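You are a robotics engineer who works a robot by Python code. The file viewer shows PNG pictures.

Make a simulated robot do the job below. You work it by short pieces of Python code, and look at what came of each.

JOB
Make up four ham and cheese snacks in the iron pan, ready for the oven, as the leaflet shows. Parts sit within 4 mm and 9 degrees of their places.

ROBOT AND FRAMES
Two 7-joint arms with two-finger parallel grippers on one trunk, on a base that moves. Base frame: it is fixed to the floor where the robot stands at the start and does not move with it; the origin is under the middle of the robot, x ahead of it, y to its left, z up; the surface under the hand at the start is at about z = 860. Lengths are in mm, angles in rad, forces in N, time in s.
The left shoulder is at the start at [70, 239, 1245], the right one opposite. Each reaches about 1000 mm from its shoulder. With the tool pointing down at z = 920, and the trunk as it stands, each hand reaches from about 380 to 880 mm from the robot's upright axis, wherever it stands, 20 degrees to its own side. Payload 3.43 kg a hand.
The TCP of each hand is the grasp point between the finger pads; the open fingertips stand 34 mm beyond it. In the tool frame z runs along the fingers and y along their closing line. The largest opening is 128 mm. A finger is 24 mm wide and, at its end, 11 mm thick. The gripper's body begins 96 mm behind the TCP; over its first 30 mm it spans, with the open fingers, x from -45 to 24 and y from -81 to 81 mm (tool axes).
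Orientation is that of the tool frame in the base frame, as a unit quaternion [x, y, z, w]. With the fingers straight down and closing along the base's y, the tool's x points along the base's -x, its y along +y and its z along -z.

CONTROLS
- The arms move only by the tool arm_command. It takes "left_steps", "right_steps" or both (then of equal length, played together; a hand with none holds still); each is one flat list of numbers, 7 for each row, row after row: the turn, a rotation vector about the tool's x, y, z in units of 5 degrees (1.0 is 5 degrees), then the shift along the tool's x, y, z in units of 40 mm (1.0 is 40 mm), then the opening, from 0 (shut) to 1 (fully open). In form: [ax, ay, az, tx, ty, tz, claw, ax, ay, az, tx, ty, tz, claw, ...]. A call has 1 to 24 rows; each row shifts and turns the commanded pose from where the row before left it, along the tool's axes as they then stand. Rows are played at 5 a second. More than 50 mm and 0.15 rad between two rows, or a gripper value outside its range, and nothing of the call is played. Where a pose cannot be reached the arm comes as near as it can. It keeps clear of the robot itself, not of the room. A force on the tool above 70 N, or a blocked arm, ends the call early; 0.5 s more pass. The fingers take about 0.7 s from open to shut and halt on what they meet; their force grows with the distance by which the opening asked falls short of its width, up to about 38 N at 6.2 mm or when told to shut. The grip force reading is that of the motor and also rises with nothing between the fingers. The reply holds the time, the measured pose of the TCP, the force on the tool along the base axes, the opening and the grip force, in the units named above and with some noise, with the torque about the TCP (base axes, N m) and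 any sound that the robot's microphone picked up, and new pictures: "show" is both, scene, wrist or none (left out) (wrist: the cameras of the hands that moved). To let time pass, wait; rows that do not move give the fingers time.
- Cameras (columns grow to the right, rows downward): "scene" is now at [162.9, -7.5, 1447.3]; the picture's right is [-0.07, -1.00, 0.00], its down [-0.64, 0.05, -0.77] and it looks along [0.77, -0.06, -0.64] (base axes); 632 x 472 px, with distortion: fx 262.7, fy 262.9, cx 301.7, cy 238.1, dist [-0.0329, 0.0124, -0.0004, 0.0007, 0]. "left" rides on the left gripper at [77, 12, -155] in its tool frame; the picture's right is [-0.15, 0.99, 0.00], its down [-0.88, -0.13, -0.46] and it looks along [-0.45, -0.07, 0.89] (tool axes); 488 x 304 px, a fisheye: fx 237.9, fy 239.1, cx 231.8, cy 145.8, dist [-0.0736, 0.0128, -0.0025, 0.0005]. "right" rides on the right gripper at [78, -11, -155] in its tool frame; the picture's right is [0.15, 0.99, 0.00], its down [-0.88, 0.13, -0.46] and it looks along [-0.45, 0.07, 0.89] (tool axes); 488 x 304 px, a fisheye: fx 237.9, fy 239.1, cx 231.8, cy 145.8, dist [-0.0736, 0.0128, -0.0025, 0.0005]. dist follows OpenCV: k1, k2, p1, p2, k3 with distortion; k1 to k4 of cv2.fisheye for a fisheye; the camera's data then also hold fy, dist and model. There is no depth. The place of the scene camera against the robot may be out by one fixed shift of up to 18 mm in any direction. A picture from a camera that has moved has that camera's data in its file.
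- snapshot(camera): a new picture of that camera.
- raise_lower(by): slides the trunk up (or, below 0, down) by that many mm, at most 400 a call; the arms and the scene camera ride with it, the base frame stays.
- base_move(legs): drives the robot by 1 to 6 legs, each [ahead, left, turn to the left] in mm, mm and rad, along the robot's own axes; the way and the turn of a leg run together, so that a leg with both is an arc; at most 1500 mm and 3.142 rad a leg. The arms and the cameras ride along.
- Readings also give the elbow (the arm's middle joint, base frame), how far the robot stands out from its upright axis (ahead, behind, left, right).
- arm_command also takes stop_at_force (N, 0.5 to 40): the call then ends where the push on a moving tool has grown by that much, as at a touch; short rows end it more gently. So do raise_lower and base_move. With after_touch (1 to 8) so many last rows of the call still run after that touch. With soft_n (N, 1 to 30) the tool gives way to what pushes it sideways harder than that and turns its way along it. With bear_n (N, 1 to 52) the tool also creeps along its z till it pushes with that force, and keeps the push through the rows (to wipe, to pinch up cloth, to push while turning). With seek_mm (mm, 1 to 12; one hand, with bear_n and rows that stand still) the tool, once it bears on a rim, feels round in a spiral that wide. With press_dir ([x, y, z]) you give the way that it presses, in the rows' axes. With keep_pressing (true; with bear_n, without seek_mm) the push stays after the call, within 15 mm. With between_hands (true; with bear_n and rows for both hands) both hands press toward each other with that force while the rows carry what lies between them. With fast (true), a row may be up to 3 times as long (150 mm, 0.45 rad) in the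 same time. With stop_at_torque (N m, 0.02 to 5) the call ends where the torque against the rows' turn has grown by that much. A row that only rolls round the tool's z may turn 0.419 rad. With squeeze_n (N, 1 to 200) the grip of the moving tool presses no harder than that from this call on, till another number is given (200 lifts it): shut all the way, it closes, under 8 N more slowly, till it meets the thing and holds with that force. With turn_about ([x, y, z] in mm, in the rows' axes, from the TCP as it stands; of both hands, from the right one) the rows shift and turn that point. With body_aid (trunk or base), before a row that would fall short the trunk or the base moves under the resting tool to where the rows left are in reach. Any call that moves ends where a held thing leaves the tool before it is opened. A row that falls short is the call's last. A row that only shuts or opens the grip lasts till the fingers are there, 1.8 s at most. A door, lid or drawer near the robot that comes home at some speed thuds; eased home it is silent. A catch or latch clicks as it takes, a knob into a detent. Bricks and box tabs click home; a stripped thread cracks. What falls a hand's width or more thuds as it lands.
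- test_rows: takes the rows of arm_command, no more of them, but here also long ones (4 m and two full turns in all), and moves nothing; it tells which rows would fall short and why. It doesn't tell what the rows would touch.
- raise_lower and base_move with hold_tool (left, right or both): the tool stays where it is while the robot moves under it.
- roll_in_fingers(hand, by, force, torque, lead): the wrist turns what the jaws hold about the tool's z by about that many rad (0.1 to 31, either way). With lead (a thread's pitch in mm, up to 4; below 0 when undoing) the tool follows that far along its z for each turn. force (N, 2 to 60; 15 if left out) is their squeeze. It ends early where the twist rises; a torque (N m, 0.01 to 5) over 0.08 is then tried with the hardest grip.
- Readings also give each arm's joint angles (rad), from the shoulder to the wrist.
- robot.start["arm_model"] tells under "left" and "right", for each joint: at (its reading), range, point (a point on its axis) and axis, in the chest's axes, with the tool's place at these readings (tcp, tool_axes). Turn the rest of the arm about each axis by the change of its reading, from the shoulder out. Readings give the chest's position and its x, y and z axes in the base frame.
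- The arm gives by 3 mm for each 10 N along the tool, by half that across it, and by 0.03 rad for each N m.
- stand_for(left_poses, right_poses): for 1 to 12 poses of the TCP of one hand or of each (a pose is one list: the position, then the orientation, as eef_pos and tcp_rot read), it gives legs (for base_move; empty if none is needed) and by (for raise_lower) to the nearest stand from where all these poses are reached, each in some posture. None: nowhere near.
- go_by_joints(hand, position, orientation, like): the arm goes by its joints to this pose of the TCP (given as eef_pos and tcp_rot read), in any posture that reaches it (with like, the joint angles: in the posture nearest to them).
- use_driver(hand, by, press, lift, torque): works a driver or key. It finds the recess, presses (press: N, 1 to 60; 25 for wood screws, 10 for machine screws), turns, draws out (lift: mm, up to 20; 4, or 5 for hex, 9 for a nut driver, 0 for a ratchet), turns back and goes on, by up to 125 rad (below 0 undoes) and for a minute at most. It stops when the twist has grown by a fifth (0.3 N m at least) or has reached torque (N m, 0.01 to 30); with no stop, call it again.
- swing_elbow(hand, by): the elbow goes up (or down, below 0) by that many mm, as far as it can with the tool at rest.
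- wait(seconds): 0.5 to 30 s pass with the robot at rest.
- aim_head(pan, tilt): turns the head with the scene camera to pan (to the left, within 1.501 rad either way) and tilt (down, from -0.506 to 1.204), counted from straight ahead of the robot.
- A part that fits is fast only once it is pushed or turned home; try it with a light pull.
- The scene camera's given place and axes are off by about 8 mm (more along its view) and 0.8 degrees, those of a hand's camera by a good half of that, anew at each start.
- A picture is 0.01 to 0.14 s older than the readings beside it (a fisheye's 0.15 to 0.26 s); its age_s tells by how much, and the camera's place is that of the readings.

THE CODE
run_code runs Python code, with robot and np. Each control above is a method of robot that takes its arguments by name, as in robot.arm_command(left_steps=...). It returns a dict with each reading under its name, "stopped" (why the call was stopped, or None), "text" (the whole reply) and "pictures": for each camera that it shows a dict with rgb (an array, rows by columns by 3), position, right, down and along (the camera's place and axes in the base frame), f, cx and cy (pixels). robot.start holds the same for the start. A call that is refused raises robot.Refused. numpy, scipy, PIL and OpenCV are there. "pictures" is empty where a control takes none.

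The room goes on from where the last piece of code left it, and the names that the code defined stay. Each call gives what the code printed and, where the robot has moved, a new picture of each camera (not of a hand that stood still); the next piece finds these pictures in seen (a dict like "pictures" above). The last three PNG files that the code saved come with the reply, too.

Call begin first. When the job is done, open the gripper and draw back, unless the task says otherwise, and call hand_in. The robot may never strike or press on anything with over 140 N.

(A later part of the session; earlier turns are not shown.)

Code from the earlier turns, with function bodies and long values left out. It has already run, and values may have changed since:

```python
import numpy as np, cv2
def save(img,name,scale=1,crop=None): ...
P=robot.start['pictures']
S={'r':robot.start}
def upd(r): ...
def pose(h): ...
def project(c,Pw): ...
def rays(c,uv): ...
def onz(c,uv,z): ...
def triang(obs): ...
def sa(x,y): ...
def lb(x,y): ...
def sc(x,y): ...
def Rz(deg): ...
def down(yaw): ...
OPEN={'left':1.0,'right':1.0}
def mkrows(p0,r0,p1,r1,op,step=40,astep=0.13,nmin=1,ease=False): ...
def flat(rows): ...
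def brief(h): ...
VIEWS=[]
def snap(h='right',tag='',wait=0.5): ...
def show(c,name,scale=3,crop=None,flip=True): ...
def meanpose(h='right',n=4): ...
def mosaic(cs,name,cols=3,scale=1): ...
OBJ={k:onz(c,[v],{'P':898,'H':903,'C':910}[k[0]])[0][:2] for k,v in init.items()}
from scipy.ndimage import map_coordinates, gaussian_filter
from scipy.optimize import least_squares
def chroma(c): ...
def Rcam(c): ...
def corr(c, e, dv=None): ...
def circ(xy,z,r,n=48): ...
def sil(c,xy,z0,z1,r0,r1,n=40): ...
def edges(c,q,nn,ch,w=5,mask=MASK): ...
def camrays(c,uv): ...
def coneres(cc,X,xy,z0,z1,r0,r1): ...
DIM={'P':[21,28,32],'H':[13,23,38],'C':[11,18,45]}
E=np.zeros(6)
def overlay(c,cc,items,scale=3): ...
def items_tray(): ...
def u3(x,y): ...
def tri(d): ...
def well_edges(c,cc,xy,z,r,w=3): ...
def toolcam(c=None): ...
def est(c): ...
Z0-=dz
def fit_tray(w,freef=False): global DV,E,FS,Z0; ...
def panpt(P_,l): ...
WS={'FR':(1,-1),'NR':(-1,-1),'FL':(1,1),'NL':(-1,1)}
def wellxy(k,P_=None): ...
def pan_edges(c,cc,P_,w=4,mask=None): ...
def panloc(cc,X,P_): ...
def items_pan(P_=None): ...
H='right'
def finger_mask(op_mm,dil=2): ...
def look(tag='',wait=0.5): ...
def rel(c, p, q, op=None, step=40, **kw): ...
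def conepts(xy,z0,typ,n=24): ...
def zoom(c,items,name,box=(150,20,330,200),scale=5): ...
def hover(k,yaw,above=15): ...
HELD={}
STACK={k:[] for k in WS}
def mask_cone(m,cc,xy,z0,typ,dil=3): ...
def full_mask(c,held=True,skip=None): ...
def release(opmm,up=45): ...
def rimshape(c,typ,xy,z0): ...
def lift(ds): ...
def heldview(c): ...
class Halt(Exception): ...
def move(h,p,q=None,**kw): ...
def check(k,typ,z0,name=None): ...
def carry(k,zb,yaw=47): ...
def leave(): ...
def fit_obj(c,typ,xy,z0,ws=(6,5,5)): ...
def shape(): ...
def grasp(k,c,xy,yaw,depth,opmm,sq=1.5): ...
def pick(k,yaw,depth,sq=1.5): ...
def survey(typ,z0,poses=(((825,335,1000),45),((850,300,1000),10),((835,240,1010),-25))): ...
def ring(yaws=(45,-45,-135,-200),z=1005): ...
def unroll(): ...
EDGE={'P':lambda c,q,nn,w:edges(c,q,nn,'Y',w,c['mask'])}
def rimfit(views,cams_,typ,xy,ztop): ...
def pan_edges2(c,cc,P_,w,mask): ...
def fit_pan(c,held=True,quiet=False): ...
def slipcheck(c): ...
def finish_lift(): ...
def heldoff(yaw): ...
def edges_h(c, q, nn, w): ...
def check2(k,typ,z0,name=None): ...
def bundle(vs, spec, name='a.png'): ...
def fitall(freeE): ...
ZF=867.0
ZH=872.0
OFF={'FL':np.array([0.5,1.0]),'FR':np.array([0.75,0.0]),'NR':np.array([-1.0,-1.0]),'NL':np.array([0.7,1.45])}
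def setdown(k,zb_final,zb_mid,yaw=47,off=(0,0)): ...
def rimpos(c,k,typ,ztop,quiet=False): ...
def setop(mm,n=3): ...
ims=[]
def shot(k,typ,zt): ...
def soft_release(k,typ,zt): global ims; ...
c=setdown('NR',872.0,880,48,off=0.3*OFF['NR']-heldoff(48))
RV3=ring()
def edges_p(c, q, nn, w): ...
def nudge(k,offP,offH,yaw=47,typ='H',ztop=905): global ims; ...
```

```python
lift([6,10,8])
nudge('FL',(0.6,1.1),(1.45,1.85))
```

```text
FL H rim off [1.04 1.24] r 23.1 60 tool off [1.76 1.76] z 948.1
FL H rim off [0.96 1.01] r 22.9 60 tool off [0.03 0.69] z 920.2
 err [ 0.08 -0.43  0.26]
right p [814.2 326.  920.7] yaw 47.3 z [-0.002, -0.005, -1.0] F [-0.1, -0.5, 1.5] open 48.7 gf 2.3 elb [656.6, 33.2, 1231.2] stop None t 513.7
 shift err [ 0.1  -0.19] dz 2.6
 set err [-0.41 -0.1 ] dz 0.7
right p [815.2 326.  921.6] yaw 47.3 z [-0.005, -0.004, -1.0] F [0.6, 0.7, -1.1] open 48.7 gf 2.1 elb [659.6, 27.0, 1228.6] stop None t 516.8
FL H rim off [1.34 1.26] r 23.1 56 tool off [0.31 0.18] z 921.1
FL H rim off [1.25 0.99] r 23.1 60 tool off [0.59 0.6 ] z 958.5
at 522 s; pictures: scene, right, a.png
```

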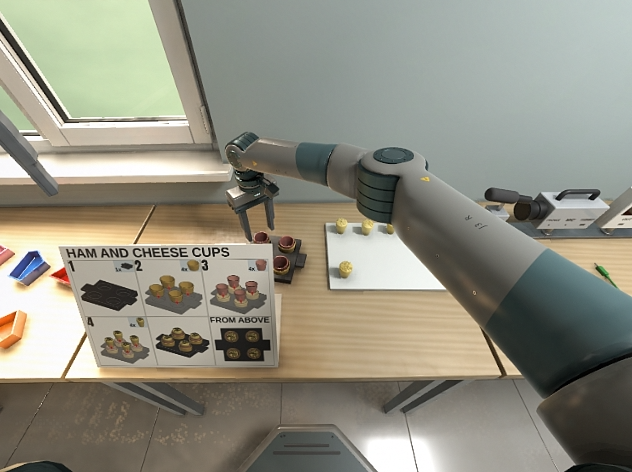

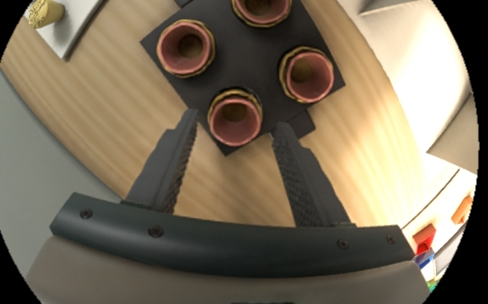

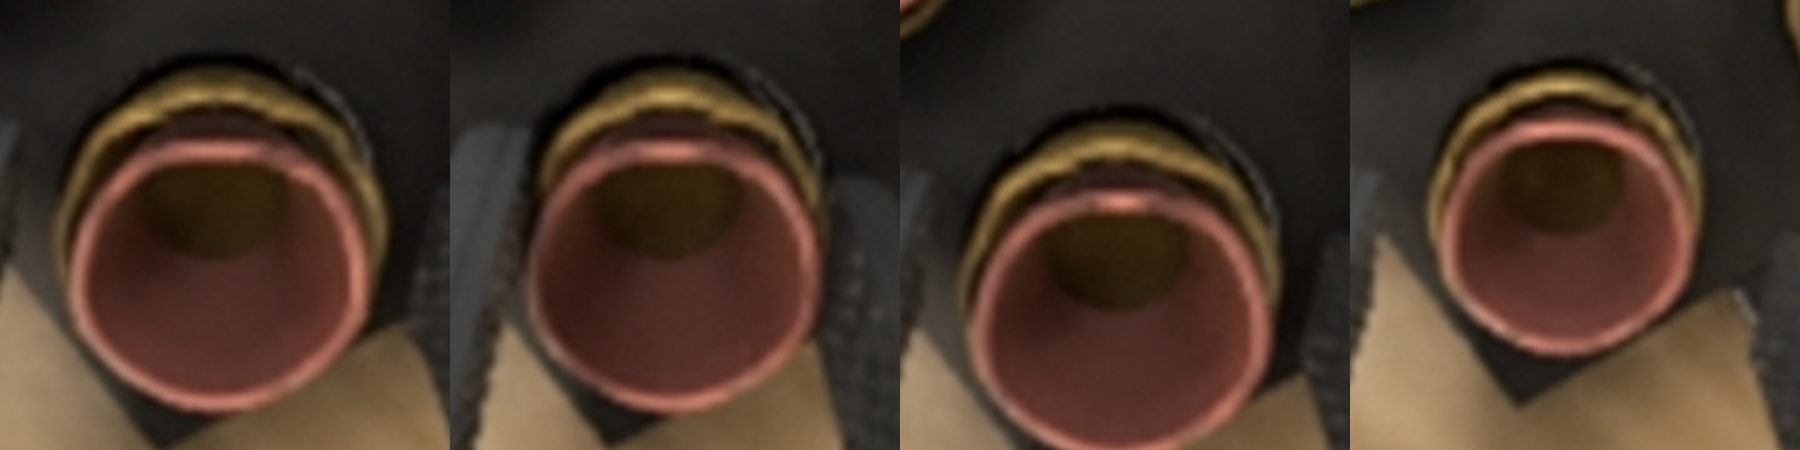

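```python
leave()
c,xy=hover('C1',30); print(shape())
a=cv2.resize(c['rgb'][85:145,207:267],None,fx=10,fy=10,interpolation=cv2.INTER_CUBIC)
b=cv2.resize(np.ascontiguousarray(P['left']['rgb'][55:130,225:315][::-1,::-1]),None,fx=8,fy=8,interpolation=cv2.INTER_CUBIC)
save(np.hstack([a,b]),'a.png')
move('left',(430,330,1090),down(10),test=True)
```

```text
C1 at [772.98  60.9 ] 0 0.0 tool [772.67  61.09 961.93] err [ 0.31 -0.19] tilt [-0.81 -6.65]
dr 0.00 oval 0.00 long 0
left hand would fall short: row 5, 6, 7, 8, 9, 10 (row 5: joint 4 at its end (1 is at the shoulder); short by 15.0 mm and 0.017 rad; the last pose is in reach with the trunk moved by -250.0 mm; with body_aid the robot looks for a place from which the rows are in reach)
at 528 s; pictures: scene, right, a.png
```

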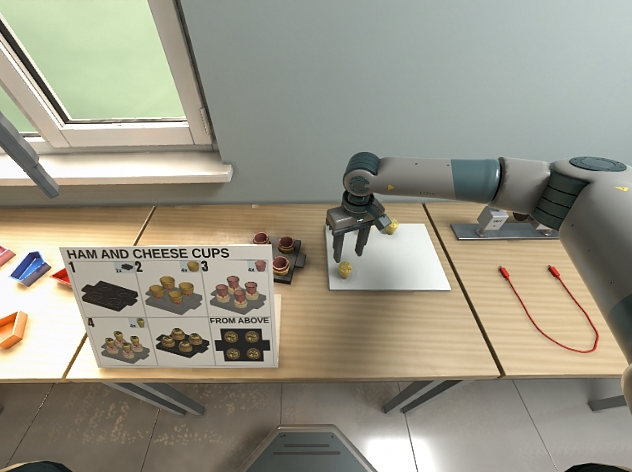

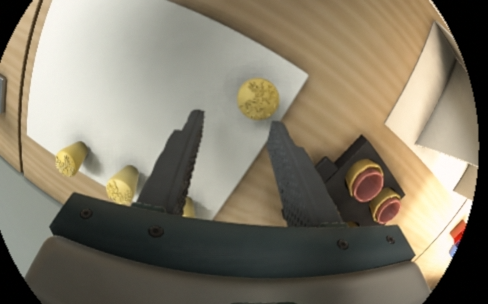

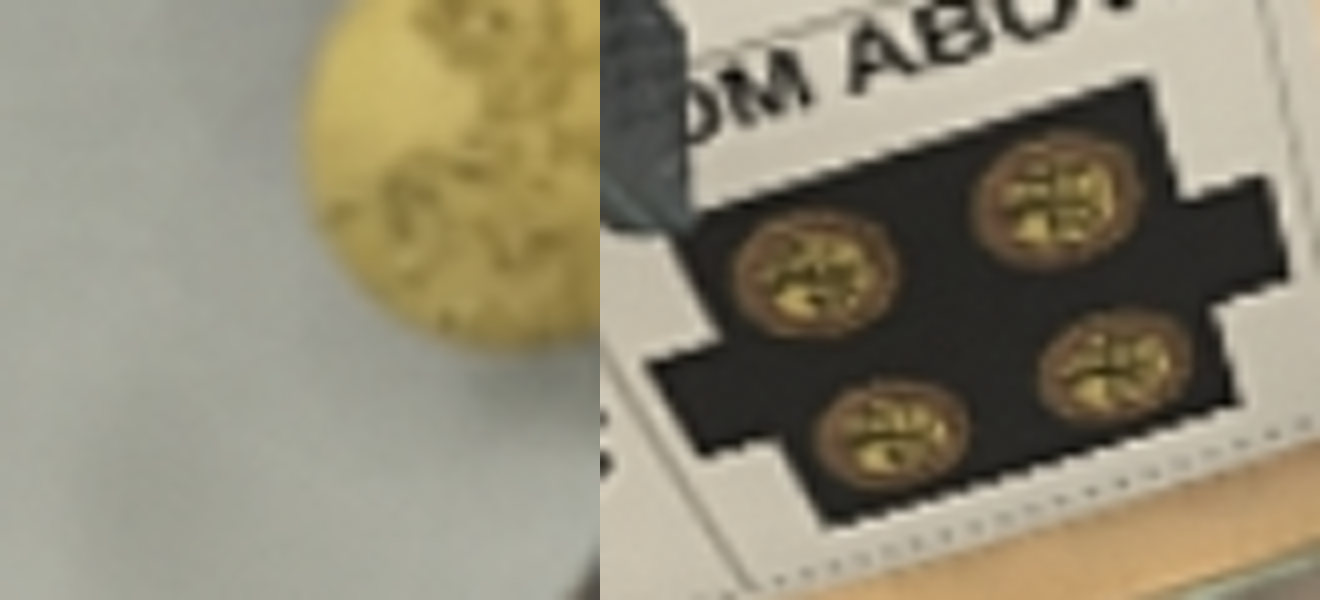

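```python
def blobs(c,cc):
    im=c['rgb'].astype(float); y=(im[...,0]*0.93-im[...,2])/(im.sum(2)+30); g=im[...,1]/(im[...,0]+1)
    m=((y>0.16)&(g>0.83)&(im[...,0]>90)).astype(np.uint8); m=cv2.morphologyEx(m,cv2.MORPH_OPEN,np.ones((3,3),np.uint8))
    n,lab,st,ce=cv2.connectedComponentsWithStats(m)
    return [(onz(cc,[ce[i]],903)[0][:2].round(0).tolist(),int(st[i,4])) for i in range(1,n) if st[i,4]>120]
last=None
for i,v in enumerate(VIEWS):
    cc=v.get('cc') or corr(v,E)
    b=[x for x in blobs(v,cc) if np.linalg.norm(np.array(x[0])-[765,65])<45]
    if b and (i<32 or i%15==0 or i==len(VIEWS)-1): print(i,v['tag'],v['tp'].round(0),b)
ims=[]
for i in (8,15,16,17,18):
    v=VIEWS[i]; cc=corr(v,E); uv=project(cc,[(*OBJ['C1'],895)])[0].astype(int); x0=int(np.clip(uv[0]-45,0,398)); y0=int(np.clip(uv[1]-45,0,214))
    ims.append(overlay(v,cc,conepts(OBJ['C1'],Z0,'C'),4)[y0*4:(y0+90)*4,x0*4:(x0+90)*4])
save(np.hstack(ims),'a.png')
```

```text
0 tray [ 882.  -49. 1009.] [([769.0, 69.0], 329)]
1 tray [ 885.  -24. 1011.] [([767.0, 70.0], 301)]
2 tray [ 830.  -19. 1010.] [([768.0, 59.0], 256)]
3 tray [ 810. -102. 1032.] [([771.0, 64.0], 337)]
4 tray [ 839. -150. 1010.] [([774.0, 72.0], 176)]
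6 tray [ 898.  -40. 1020.] [([766.0, 66.0], 300)]
7 tray [ 860.   11. 1011.] [([771.0, 64.0], 567)]
8 tray [ 841.  -60. 1099.] [([771.0, 67.0], 223)]
14 pan [ 829.  229. 1010.] [([774.0, 60.0], 317)]
15 pan [ 791.  220. 1030.] [([777.0, 68.0], 188)]
16 shut [724.  22. 961.] [([742.0, 70.0], 407)]
17 touch [723.  21. 907.] [([730.0, 61.0], 203)]
20 grip [758. -21. 927.] [([738.0, 68.0], 599)]
21 held [758. -22. 984.] [([738.0, 68.0], 411)]
28 P2 [ 777. -100.  953.] [([740.0, 49.0], 199), ([740.0, 81.0], 232)]
29 P2 [ 777. -100.  924.] [([740.0, 62.0], 579)]
30 P2 [ 778. -101.  924.] [([741.0, 63.0], 569)]
31 grip [ 777. -101.  925.] [([741.0, 61.0], 619)]
105 H3 [856. -88. 954.] [([734.0, 78.0], 206)]
148 C1 [773.  60. 962.] [([742.0, 67.0], 908)]
at 528 s; pictures: a.png
```

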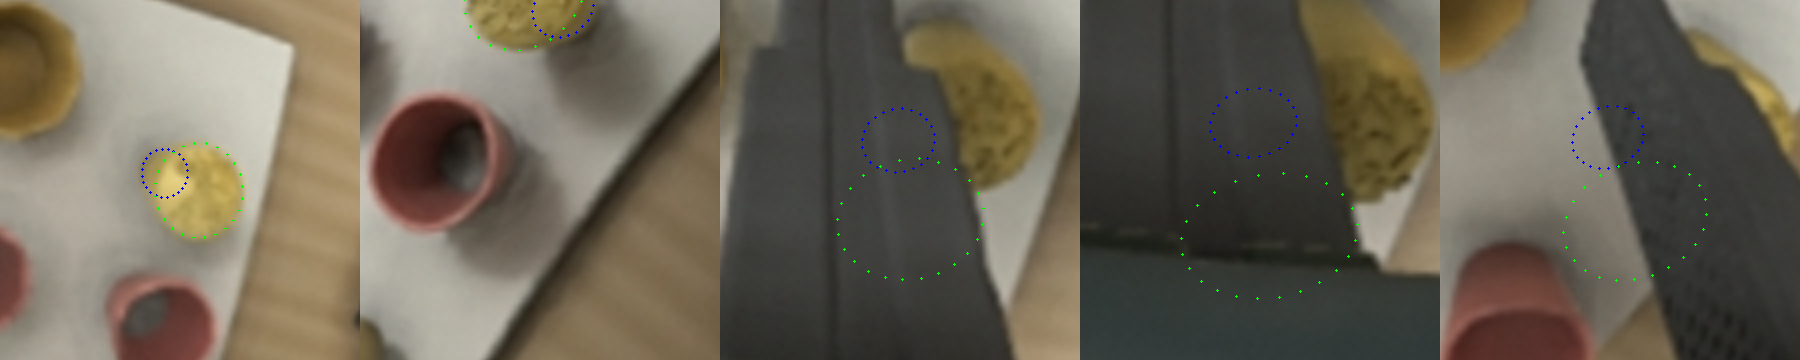

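```python
OBJ['C1']=np.array([742.,65.])
def hover(k,yaw,above=15):
    typ=k[0]; r0,r1,h=DIM[typ]; op=(2*r1+20)/128
    p,_=pose(H)
    if p[2]<975: move(H,(p[0],p[1],985))
    move(H,(*OBJ[k],995),down(yaw),op=op)
    c=look(k); xy,n,m=fit_obj(c,typ,OBJ[k],Z0)
    if n<45 or m>0.6: raise Halt('part not found %d %.2f'%(n,m))
    OBJ[k]=xy; zt=Z0+h+34+above
    rel(c,(*xy,zt),down(yaw),step=15)
    for i in range(3):
        c=look(k); xy,n,m=fit_obj(c,typ,OBJ[k],Z0)
        if n<45: raise Halt('part not found')
        err=xy-c['p'][:2]; print(k,'at',xy,n,round(m,2),'tool',c['p'],'err',err)
        if np.linalg.norm(err)<1.5: break
        rel(c,(*xy,zt),down(yaw))
    OBJ[k]=xy
    return c,xy
def topview(c,xy,z,R=22,n=220):
    # rows: -x (robot at the bottom), columns: -y
    g=np.linspace(R,-R,n); X,Y=np.meshgrid(g,g,indexing='ij')
    uv=project(c['cc'],np.c_[xy[0]+X.ravel(),xy[1]+Y.ravel(),np.full(n*n,z)]).astype(np.float32).reshape(n,n,2)
    return cv2.remap(c['rgb'],uv[...,0],uv[...,1],cv2.INTER_CUBIC)
TOPS={}
for k in ('C1','C2','C3','C4'):
    c,xy=hover(k,20); TOPS[k]=topview(c,xy,Z0+41.5,n=400)
p,_=pose(H); move(H,(p[0],p[1],995))
# leaflet
c=P['left']; src=np.array([(816,274),(1057,198),(1115,366),(893,433)],float)
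uv=np.c_[314-((src[:,0]-600+.5)/8-.5),129-((src[:,1]+.5)/8-.5)]
nrm=camrays(c,uv); nrm=nrm[:,:2]/nrm[:,2:]
Hm=cv2.getPerspectiveTransform(np.float32([(-40,-40),(40,-40),(40,40),(-40,40)]),np.float32(nrm))
def leaf(cx,cy,R=22,n=400):
    g=np.linspace(-R,R,n); V,U=np.meshgrid(g,g,indexing='ij'); q=cv2.perspectiveTransform(np.float32(np.c_[U.ravel()+cx,V.ravel()+cy]).reshape(-1,1,2),Hm).reshape(-1,2)
    d=dict(c); d['position']=np.zeros(3); d['right'],d['down'],d['along']=np.eye(3)
    w=project(d,np.c_[q,np.ones(len(q))]).astype(np.float32).reshape(n,n,2); return cv2.remap(c['rgb'],w[...,0],w[...,1],cv2.INTER_CUBIC)
LF=[leaf(x,y) for x,y in((-40,-40),(40,-40),(40,40),(-40,40))]
save(np.vstack([np.hstack(list(TOPS.values())),np.hstack(LF)]),'a.png')
save(np.mean(LF,0).astype(np.uint8),'b.png',1.5)
```

```text
C1 at [742.31  62.63] 72 0.1 tool [742.55  62.52 961.89] err [-0.23  0.11]
C2 at [912.36  86.92] 72 0.18 tool [912.45  86.07 961.52] err [-0.08  0.86]
C3 at [919.47   5.02] 72 0.16 tool [920.13   4.9  962.56] err [-0.66  0.12]
C4 at [938.53 -75.26] 72 0.14 tool [938.53 -74.65 962.17] err [ 0.  -0.6]
at 547 s; pictures: scene, right, a.png, b.png
```

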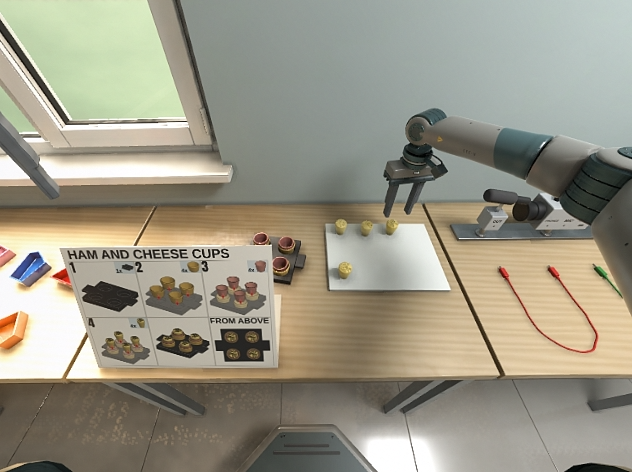

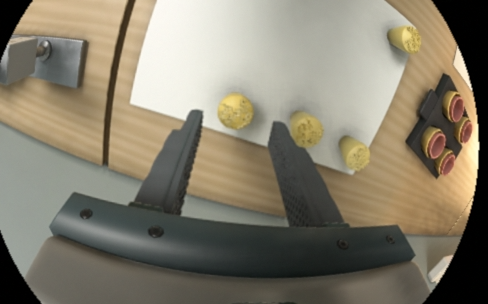

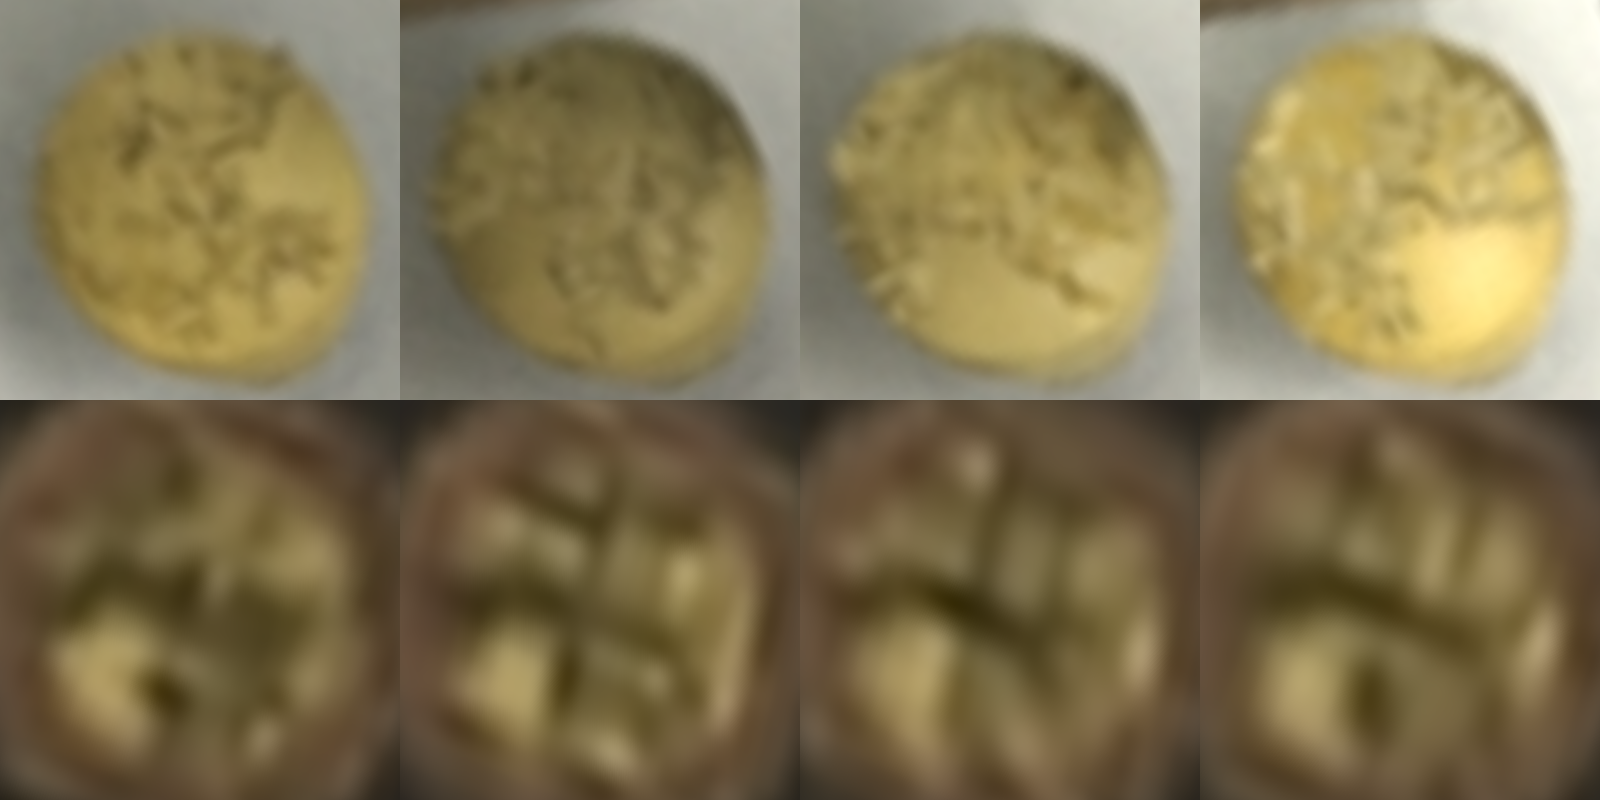

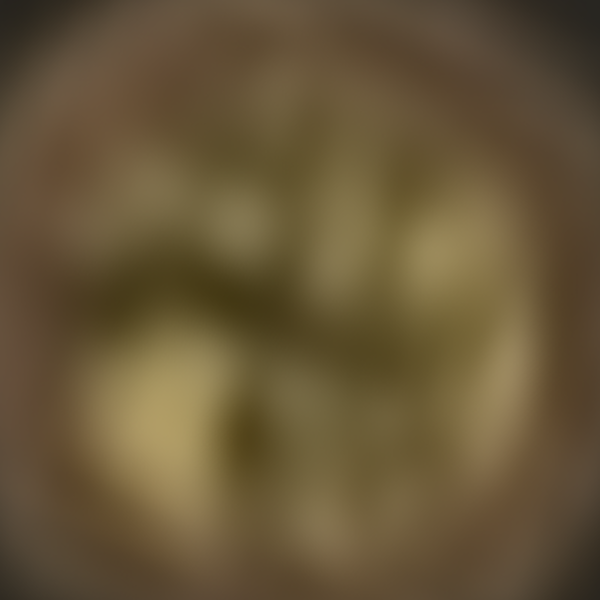

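```python
def energy(k):
    acc=[];hp=[]
    for i,v in enumerate(VIEWS):
        if 'tp' not in v: continue
        if k=='C1' and i<16: continue
        if 'cc' not in v: v['cc']=corr(v,E)
        cc=v['cc']; top=np.r_[OBJ[k],Z0+41.5]; d=cc['position']-top
        if np.linalg.norm(d)>300 or d[2]/np.linalg.norm(d)<0.85: continue
        uv=project(cc,circ(OBJ[k],Z0+41.5,21,24))
        if uv[:,1].min()<2 or uv[:,0].min()<30 or uv[:,0].max()>450 or uv[:,1].max()>215: continue
        m=v['mask']
        if m[uv[:,1].astype(int),uv[:,0].astype(int)].any(): continue
        if v['tag'] in('held','grip','over','set'): continue
        xy,n,md=fit_obj(v,'C',OBJ[k],Z0)
        if n<40: continue
        t=topview(v,xy,Z0+41.5,R=20,n=100).astype(float)@[0.3,0.59,0.11]; t=np.log(t+5)
        h=gaussian_filter(t,1.2)-gaussian_filter(t,4); hp.append(h); acc.append(gaussian_filter(np.abs(h),2.5))
    print(k,len(acc)); return np.mean(acc,0),np.mean(hp,0)
EN={k:energy(k) for k in ('C1','C2','C3','C4')}
ang=np.radians(np.arange(360)); rr=np.arange(4,14.1,1)
def polar(m): return map_coordinates(m,[49.5-2.475*rr[:,None]*np.cos(ang),49.5-2.475*rr[:,None]*np.sin(ang)],order=1)
from scipy.ndimage import gaussian_filter1d
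for k in EN:
    pr=gaussian_filter1d(polar(EN[k][0])[2:].mean(0),18,mode='wrap')
    a=polar(EN[k][1]); b=polar(EN['C1'][1]); a=a-a.mean(1,keepdims=True); b=b-b.mean(1,keepdims=True)
    cc_=[np.sum(rr[:,None]*a*np.roll(b,s,1))/np.sqrt(np.sum(rr[:,None]*a*a)*np.sum(rr[:,None]*b*b)) for s in range(360)]
    print(k,'bare at',int(np.argmin(pr)),'turn against C1',int(np.argmax(cc_)),'corr %.2f'%max(cc_))
save(np.vstack([np.hstack([np.clip(EN[k][0]*6000,0,255) for k in EN]),np.hstack([np.clip(128+EN[k][1]*2000,0,255) for k in EN])]).astype(np.uint8),'a.png',3.5)
```

```text
C1 5
C2 3
C3 9
C4 6
C1 bare at 290 turn against C1 0 corr 1.00
C2 bare at 119 turn against C1 235 corr 0.18
C3 bare at 169 turn against C1 255 corr 0.25
C4 bare at 28 turn against C1 297 corr 0.63
at 547 s; pictures: a.png
```

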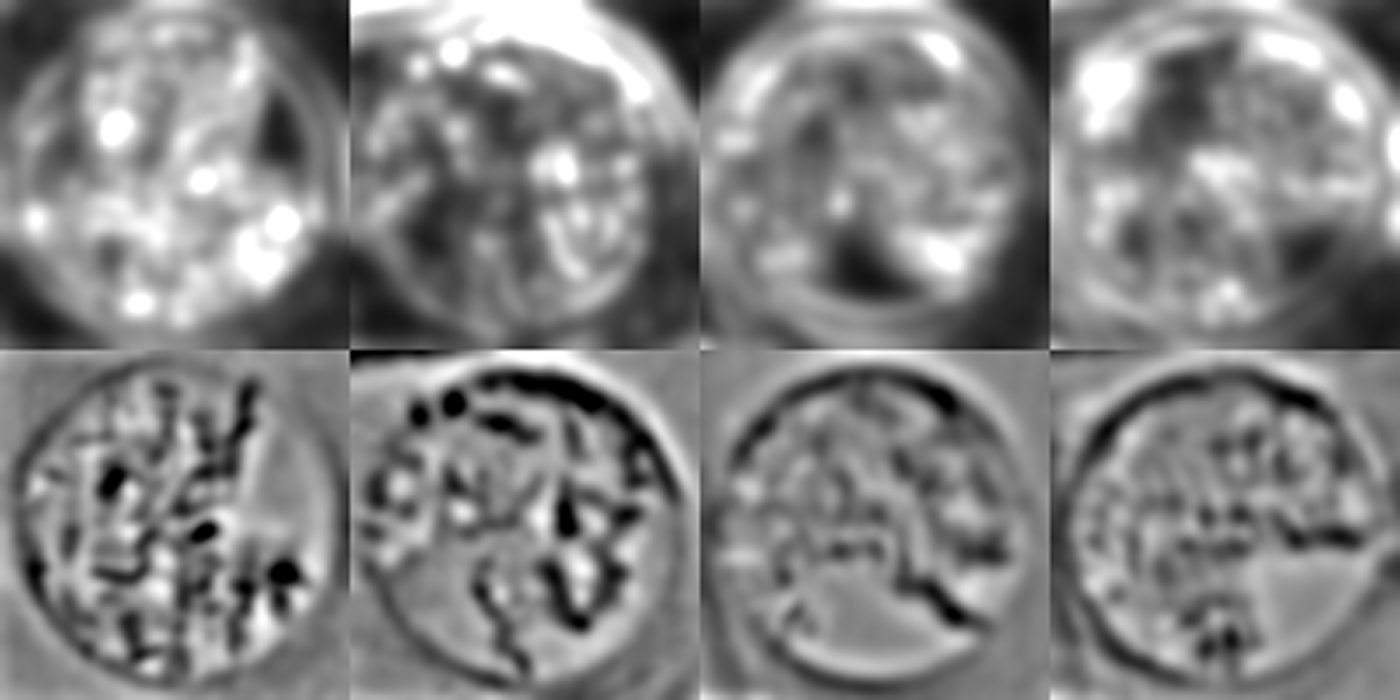

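```python
def edges_c(c,q,nn,w):
    if 'GB' not in chroma(c):
        im=c['rgb'].astype(float); c['chr']['GB']=gaussian_filter(im[...,1]-im[...,2]-0.15*(im[...,0]-im[...,1]),0.5)
    s=np.arange(-w-2,w+2.01,0.25); out=[]
    for p,n in zip(q,nn):
        pts=p+s[:,None]*n
        if pts[:,0].min()<2 or pts[:,0].max()>485 or pts[:,1].min()<1 or pts[:,1].max()>302: continue
        if c['mask'][pts[:,1].astype(int),pts[:,0].astype(int)].any(): continue
        v=map_coordinates(c['chr']['GB'],[pts[:,1],pts[:,0]],order=1); g=v[:-8]-v[8:]; i=np.argmax(g)
        if i in (0,len(g)-1) or g[i]<8: continue
        gg=np.clip(g-0.6*g[i],0,None); gg[np.abs(np.arange(len(g))-i)>8]=0
        out.append(p+(gg@s[4:-4]/gg.sum())*n)
    return np.array(out).reshape(-1,2)
EDGE['C']=edges_c
OFFH={'FR':np.array([-0.2,-0.3]),'FL':np.array([1.4,1.4]),'NL':np.array([0.8,1.2]),'NR':np.array([-0.05,-0.55])}
for k in WS: STACK[k]=[('P',wellxy(k)+OFFH[k],ZF),('H',wellxy(k)+OFFH[k],ZH)]
def carry(k,zb,yaw,via=None):
    xy=wellxy(k); p,_=pose(H); zc=940+HELD['zb']
    if p[2]<zc-8: move(H,(p[0],p[1],zc),step=20)
    for pv,yv in (via or []): move(H,(*pv,zc),down(yv),step=30,astep=0.10)
    move(H,(*xy,zc),down(yaw),step=30,astep=0.10)
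    move(H,(*xy,zb+HELD['zb']),down(yaw),step=15); brief(H)
pick('C4',-36,7.0,1.8)
```

```text
C4 at [938.98 -74.17] 72 0.17 tool [938.8  -74.25 963.21] err [0.18 0.09]
 low [938.51 -73.87] 72 0.19 err [-0.92  0.39  1.31] dr -0.10 oval 0.48 long -38
 low [939.35 -73.46] 72 0.18 err [ 0.46 -0.36 -0.39] dr -0.06 oval 0.52 long -38
right p [939.2 -72.7 940.5] yaw -35.6 z [-0.001, -0.008, -1.0] F [0.0, -0.4, -0.6] open 35.9 gf 4.5 elb [681.8, -286.4, 1243.1] stop None t 556.7
right p [939.2 -72.7 940.5] yaw -35.6 z [-0.001, -0.008, -1.0] F [0.2, -0.2, 0.8] open 35.9 gf 4.2 elb [681.8, -286.4, 1243.1] stop None t 557.3
right p [938.8 -73.  947.1] yaw -35.6 z [-0.001, -0.008, -1.0] F [0.5, 0.2, -0.5] open 35.9 gf 4.2 elb [684.7, -284.3, 1247.5] stop None t 560.0
  slip px 0 0 corr 1.00
at 560 s; pictures: scene, right, b.png
```

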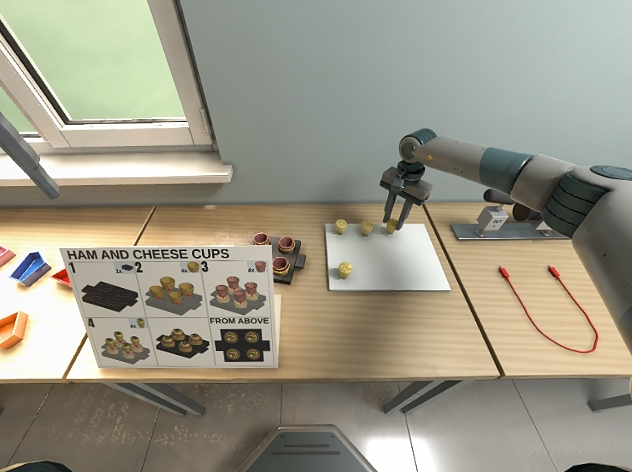

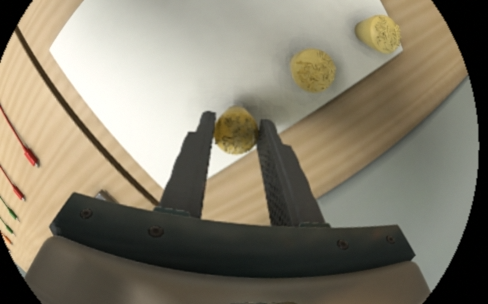

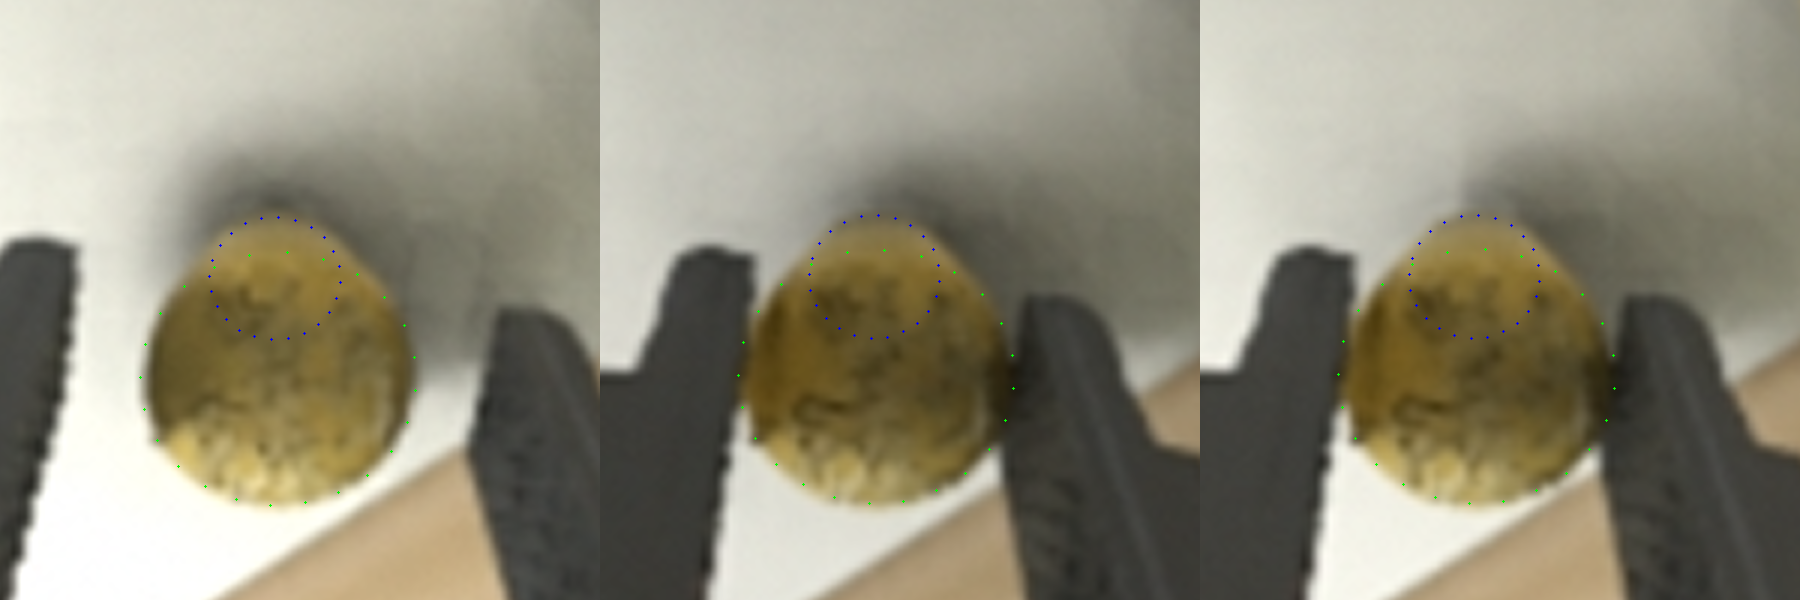

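```python
finish_lift()
carry('FL',914,-135,via=[((840,150),-80)])
c=look('over'); P_=fit_pan(c); slipcheck(c)
b=c['p']+c['q'].apply([0,0,HELD['zb']])
save(overlay(c,c['cc'],items_pan(P_)[:1]+[(circ(wellxy(k,P_)+OFFH[k],904.5,23,24),(0,255,0)) for k in WS],4)[0:800,400:1500],'a.png')
```

```text
slip px 0 0 corr 0.96
right p [814.2 326.9 981. ] yaw -135.0 z [-0.003, 0.001, -1.0] F [0.1, -0.2, -0.3] open 35.9 gf 4.0 elb [666.3, 16.4, 1249.2] stop None t 569.1
  pan d [ 0.25 -1.65] ang 0.01 dz 0.1 [(0, 1, -15, 56), (0, -1, 0, 4), (1, 1, -15, 31)] med 0.42
  slip px 10 -10 corr 0.25
at 570 s; pictures: scene, right, a.png
```

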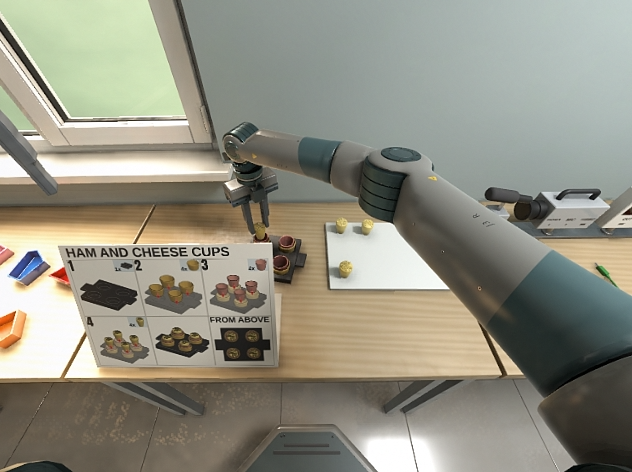

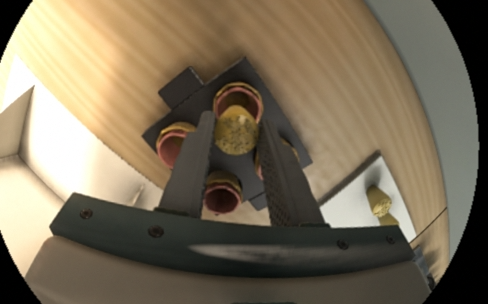

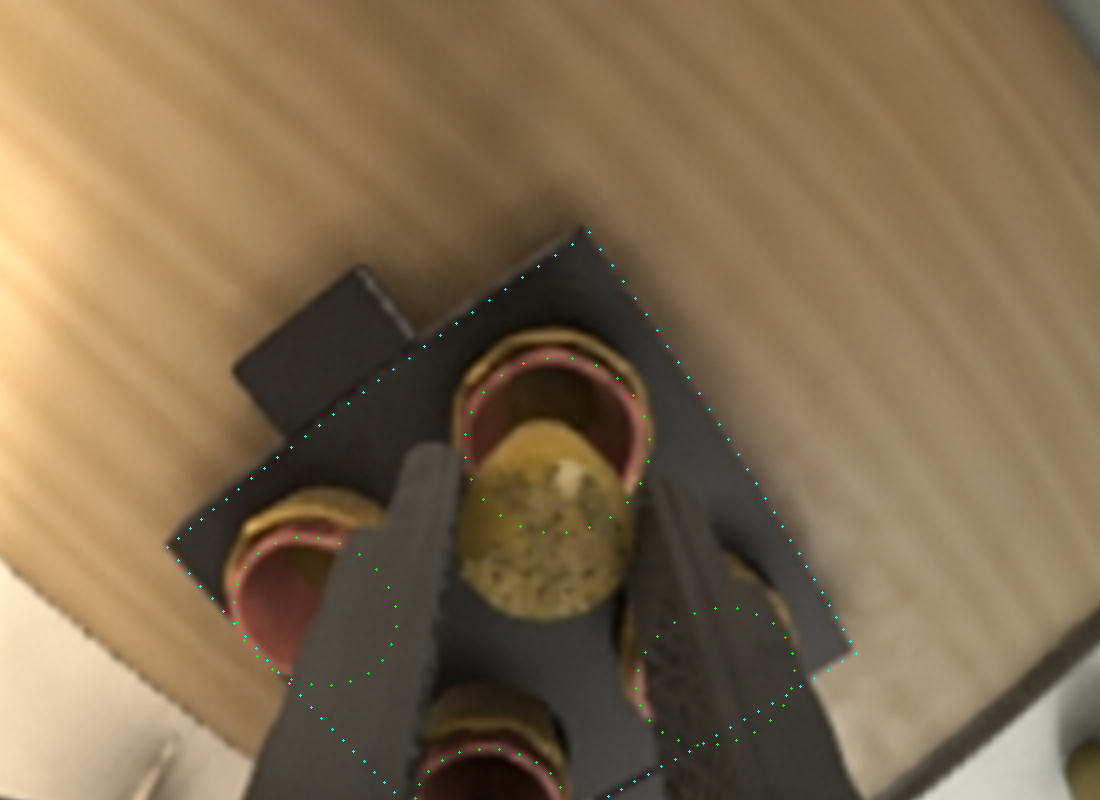

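```python
def hamaim(c,k):
    cc=c['cc']; x0=wellxy(k)+OFFH[k]; x=x0.copy(); m0=c['mask']
    m=m0.copy()
    if HELD:
        b=c['p']+c['q'].apply([0,0,HELD['zb']]); mask_cone(m,cc,b[:2],b[2],'C',dil=-1.5)
    c['mask']=m
    try:
        for w in (4,3):
            q=project(cc,circ(x,904.5,23.3,90)); ctr=q.mean(0); nn=(q-ctr)/np.linalg.norm(q-ctr,axis=1)[:,None]
            X=camrays(c,edges_h(c,q,nn,w))
            s=least_squares(lambda x:np.r_[coneres(cc,X,x,904.5,904.5,23.3,23.3),(x-x0)*0.6],x,loss='soft_l1',f_scale=0.7); x=s.x
    finally: c['mask']=m0
    print('  ham seen',x-x0,len(X)); return x,len(X)
def cheesedown(k,yaw):
    off=-0.35*OFFH[k]-heldoff(yaw); pics=[]; ds=[]
    c=look('over'); x,n=hamaim(c,k); ds.append(x-wellxy(k)-OFFH[k])
    if n<15 or np.linalg.norm(ds[0])>4: save(heldview(c),'a.png'); raise Halt('ham?')
    pics.append(heldview(c)); print('  over err',x+off-c['p'][:2])
    rel(c,(*(x+off),884+HELD['zb']),down(yaw),step=5)
    for it in range(4):
        c=look('over'); x,n=hamaim(c,k); err=x+off-c['p'][:2]
        print('  mid err',err,'bottom %.1f'%(c['p'][2]-HELD['zb']),'F',S['r']['right_contact_force'],S['r']['right_opening'])
        if np.linalg.norm(err)<0.8 or it==3: break
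        rel(c,(*(x+off),884+HELD['zb']),c['q'],step=5)
    pics.append(heldview(c))
    rel(c,(*(x+off),941.0),c['q'],step=1.0,stop_at_force=2.0)
    c=look('set',0.8); x,n=hamaim(c,k); print('  set err',x+off-c['p'][:2],'bottom %.1f'%(c['p'][2]-HELD['zb'])); brief(H)
    pics.append(heldview(c)); save(np.hstack(pics),'c.png')
cheesedown('FL',-135)
```

```text
ham seen [0.01 0.39] 48
  over err [3.37 1.25]
  ham seen [0.53 0.83] 31
  mid err [-1.02  0.22] bottom 883.9 F [-0.9, -0.7, -0.2] 35.9
  ham seen [-0.18  0.87] 33
  mid err [ 0.52 -0.03] bottom 884.1 F [0.3, 0.2, -0.2] 35.9
  ham seen [0.61 1.37] 26
  set err [0.27 0.1 ] bottom 872.9
right p [817.6 329.4 941.5] yaw -135.0 z [-0.001, 0.002, -1.0] F [-0.4, 0.2, -0.4] open 35.9 gf 4.1 elb [659.1, 24.0, 1231.2] stop None t 577.6
at 578 s; pictures: scene, right, c.png
```

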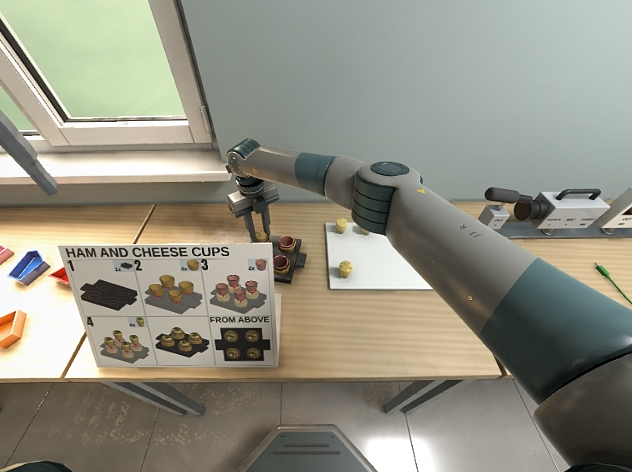

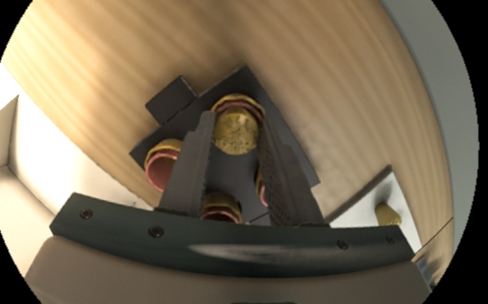

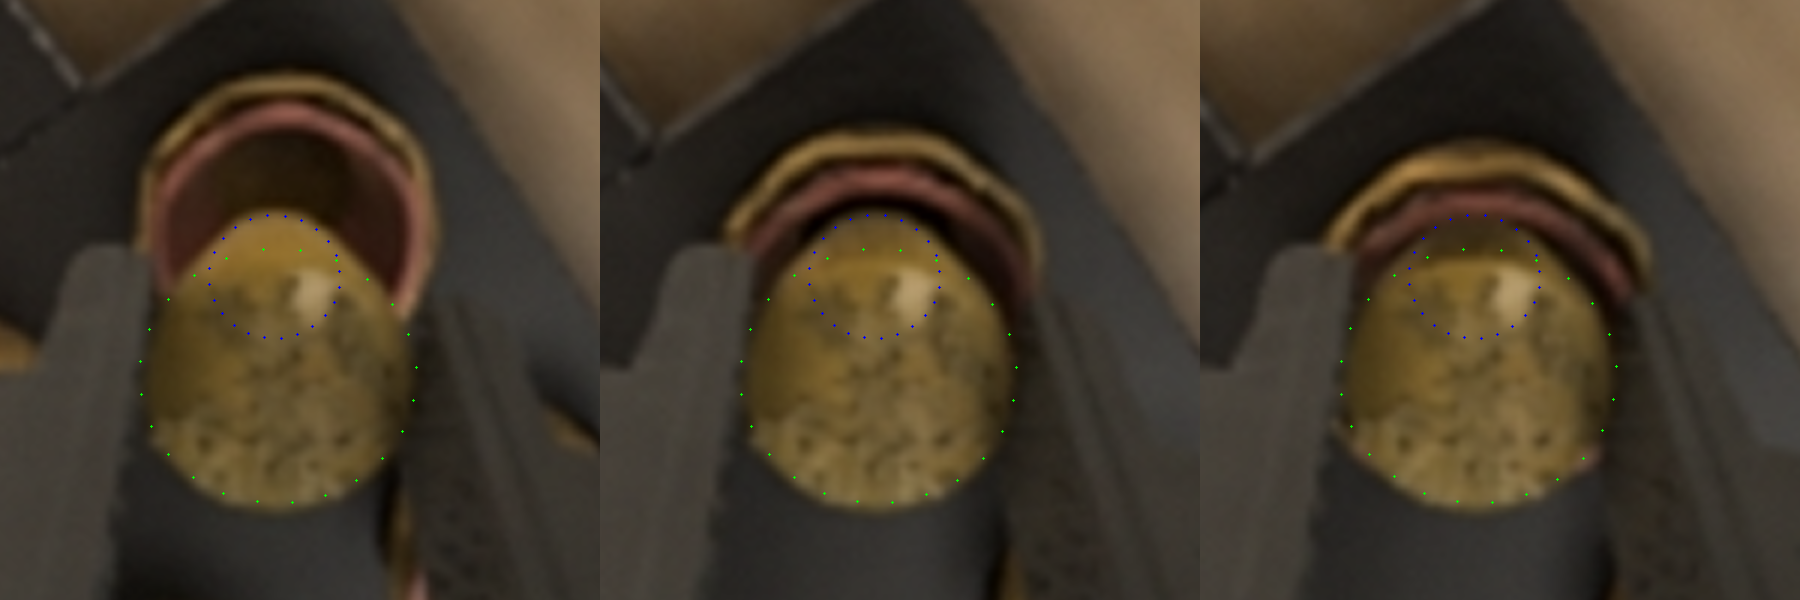

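```python
def cheese_release(k):
    global ims
    ims=[]
    w=S['r']['right_opening']
    if S['r']['right_contact_force'][2]>1.2 or S.get('touched'): lift([0.5,0.5])
    setop(w+4); shot(k,'C',913); brief(H)
    setop(w+9); setop(w+18); shot(k,'C',913)
    HELD.clear(); lift([2,4,8,8,3]); c=shot(k,'C',913); hamaim(c,k)
    STACK[k].append(('C',wellxy(k)+OFFH[k],ZH))
    save(np.hstack(ims),'a.png',1.3)
    lift([6,10,10,4])
cheese_release('FL')
```

```text
FL C rim off [0.94 3.66] r 18.8 35 tool off [0.47 4.35] z 940.9
right p [817.1 329.6 941.5] yaw -135.0 z [-0.002, -0.001, -1.0] F [0.3, -0.1, 0.7] open 39.8 gf 0.4 elb [659.5, 28.0, 1228.1] stop None t 579.1
FL C rim off [0.9  3.82] r 18.6 60 tool off [0.92 3.44] z 940.6
FL C rim off [0.84 3.57] r 18.6 60 tool off [1.16 3.66] z 966.2
  ham seen [-0.12  0.79] 70
at 585 s; pictures: scene, right, a.png
```

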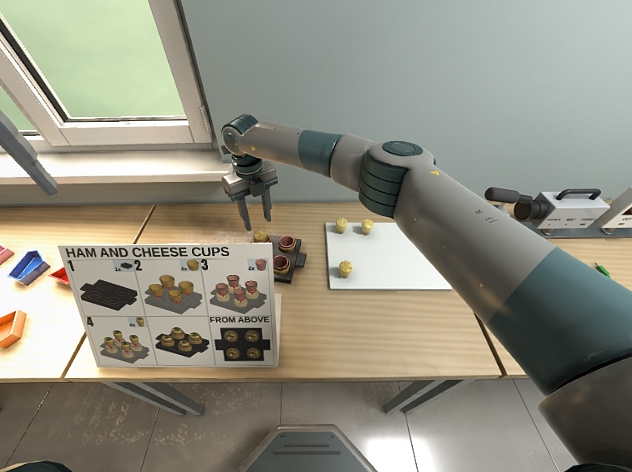

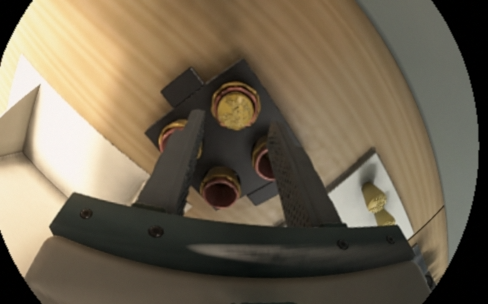

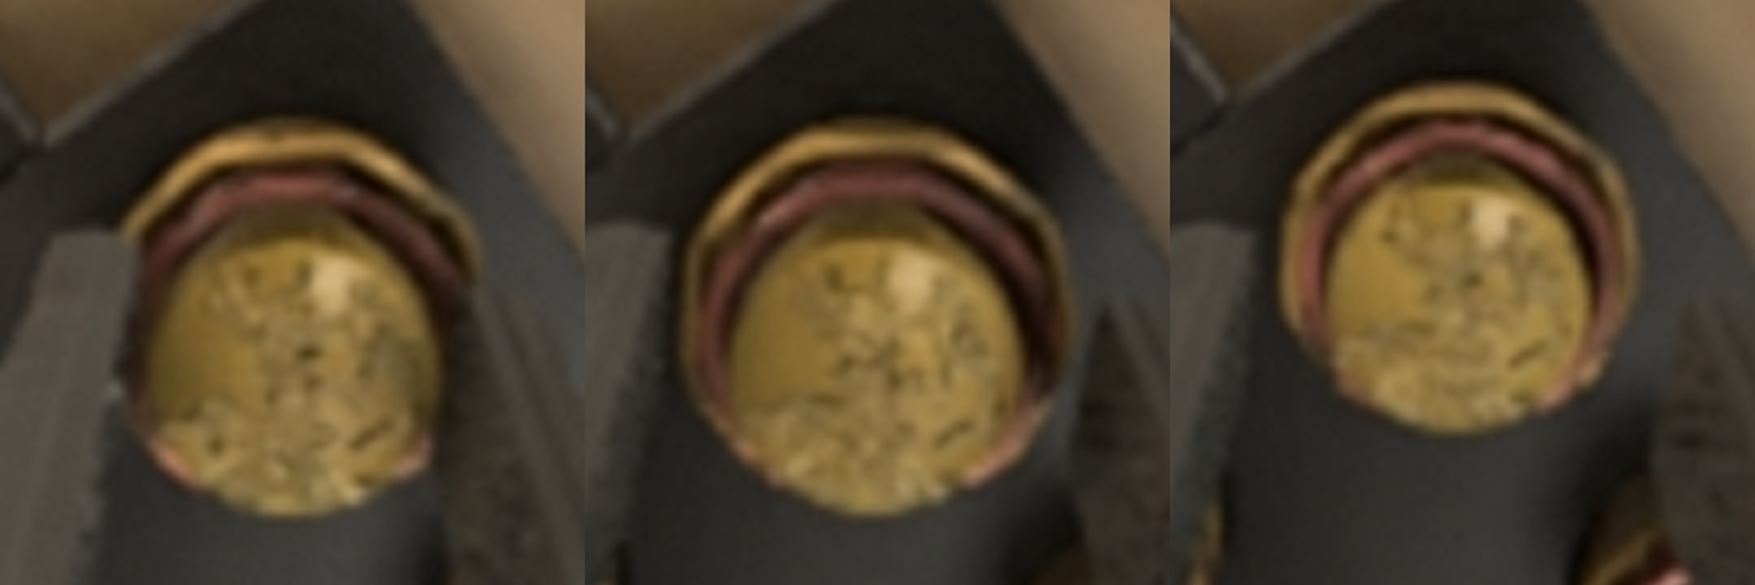

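```python
move(H,(840,170,1000),down(-70))
pick('C3',13,7.0,1.8); finish_lift()
carry('FR',914,-45)
cheesedown('FR',-45)
```

```text
C3 at [919.2   5.1] 72 0.17 tool [919.42   4.83 961.91] err [-0.22  0.27]
 low [918.83   5.55] 72 0.14 err [-0.41  0.45 -0.42] dr -0.16 oval 0.50 long 33
right p [919.7   6.2 940.5] yaw 13.2 z [0.004, -0.004, -1.0] F [0.0, -0.3, 1.5] open 36.0 gf 4.2 elb [696.8, -246.7, 1246.4] stop None t 596.9
right p [919.7   6.3 940.5] yaw 13.2 z [0.004, -0.004, -1.0] F [0.2, 0.2, 1.9] open 36.0 gf 4.3 elb [696.8, -246.7, 1246.4] stop None t 597.5
right p [920.5   5.3 946.5] yaw 13.2 z [0.004, -0.004, -1.0] F [0.3, -0.5, -0.1] open 36.0 gf 4.0 elb [695.6, -247.2, 1248.7] stop None t 600.2
  slip px 0 0 corr 1.00
  slip px 0 0 corr 0.99
right p [813.1 246.1 982.4] yaw -45.0 z [-0.008, 0.008, -1.0] F [0.7, 0.1, 0.7] open 36.0 gf 4.0 elb [699.2, -76.3, 1252.0] stop None t 606.6
  ham seen [-0.96  0.77] 45
  over err [0.4  0.95]
  ham seen [ 0.11 -0.28] 31
  mid err [ 0.41 -0.31] bottom 885.1 F [-0.3, -0.3, -0.2] 36.0
  ham seen [-0.31 -0.07] 26
  set err [-0.18 -0.34] bottom 872.9
right p [813.7 246.3 941.1] yaw -44.6 z [0.002, -0.001, -1.0] F [-0.9, -0.1, 1.1] open 36.0 gf 3.8 elb [693.8, -70.7, 1232.2] stop None t 613.5
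at 613 s; pictures: scene, right, b.png, c.png
```

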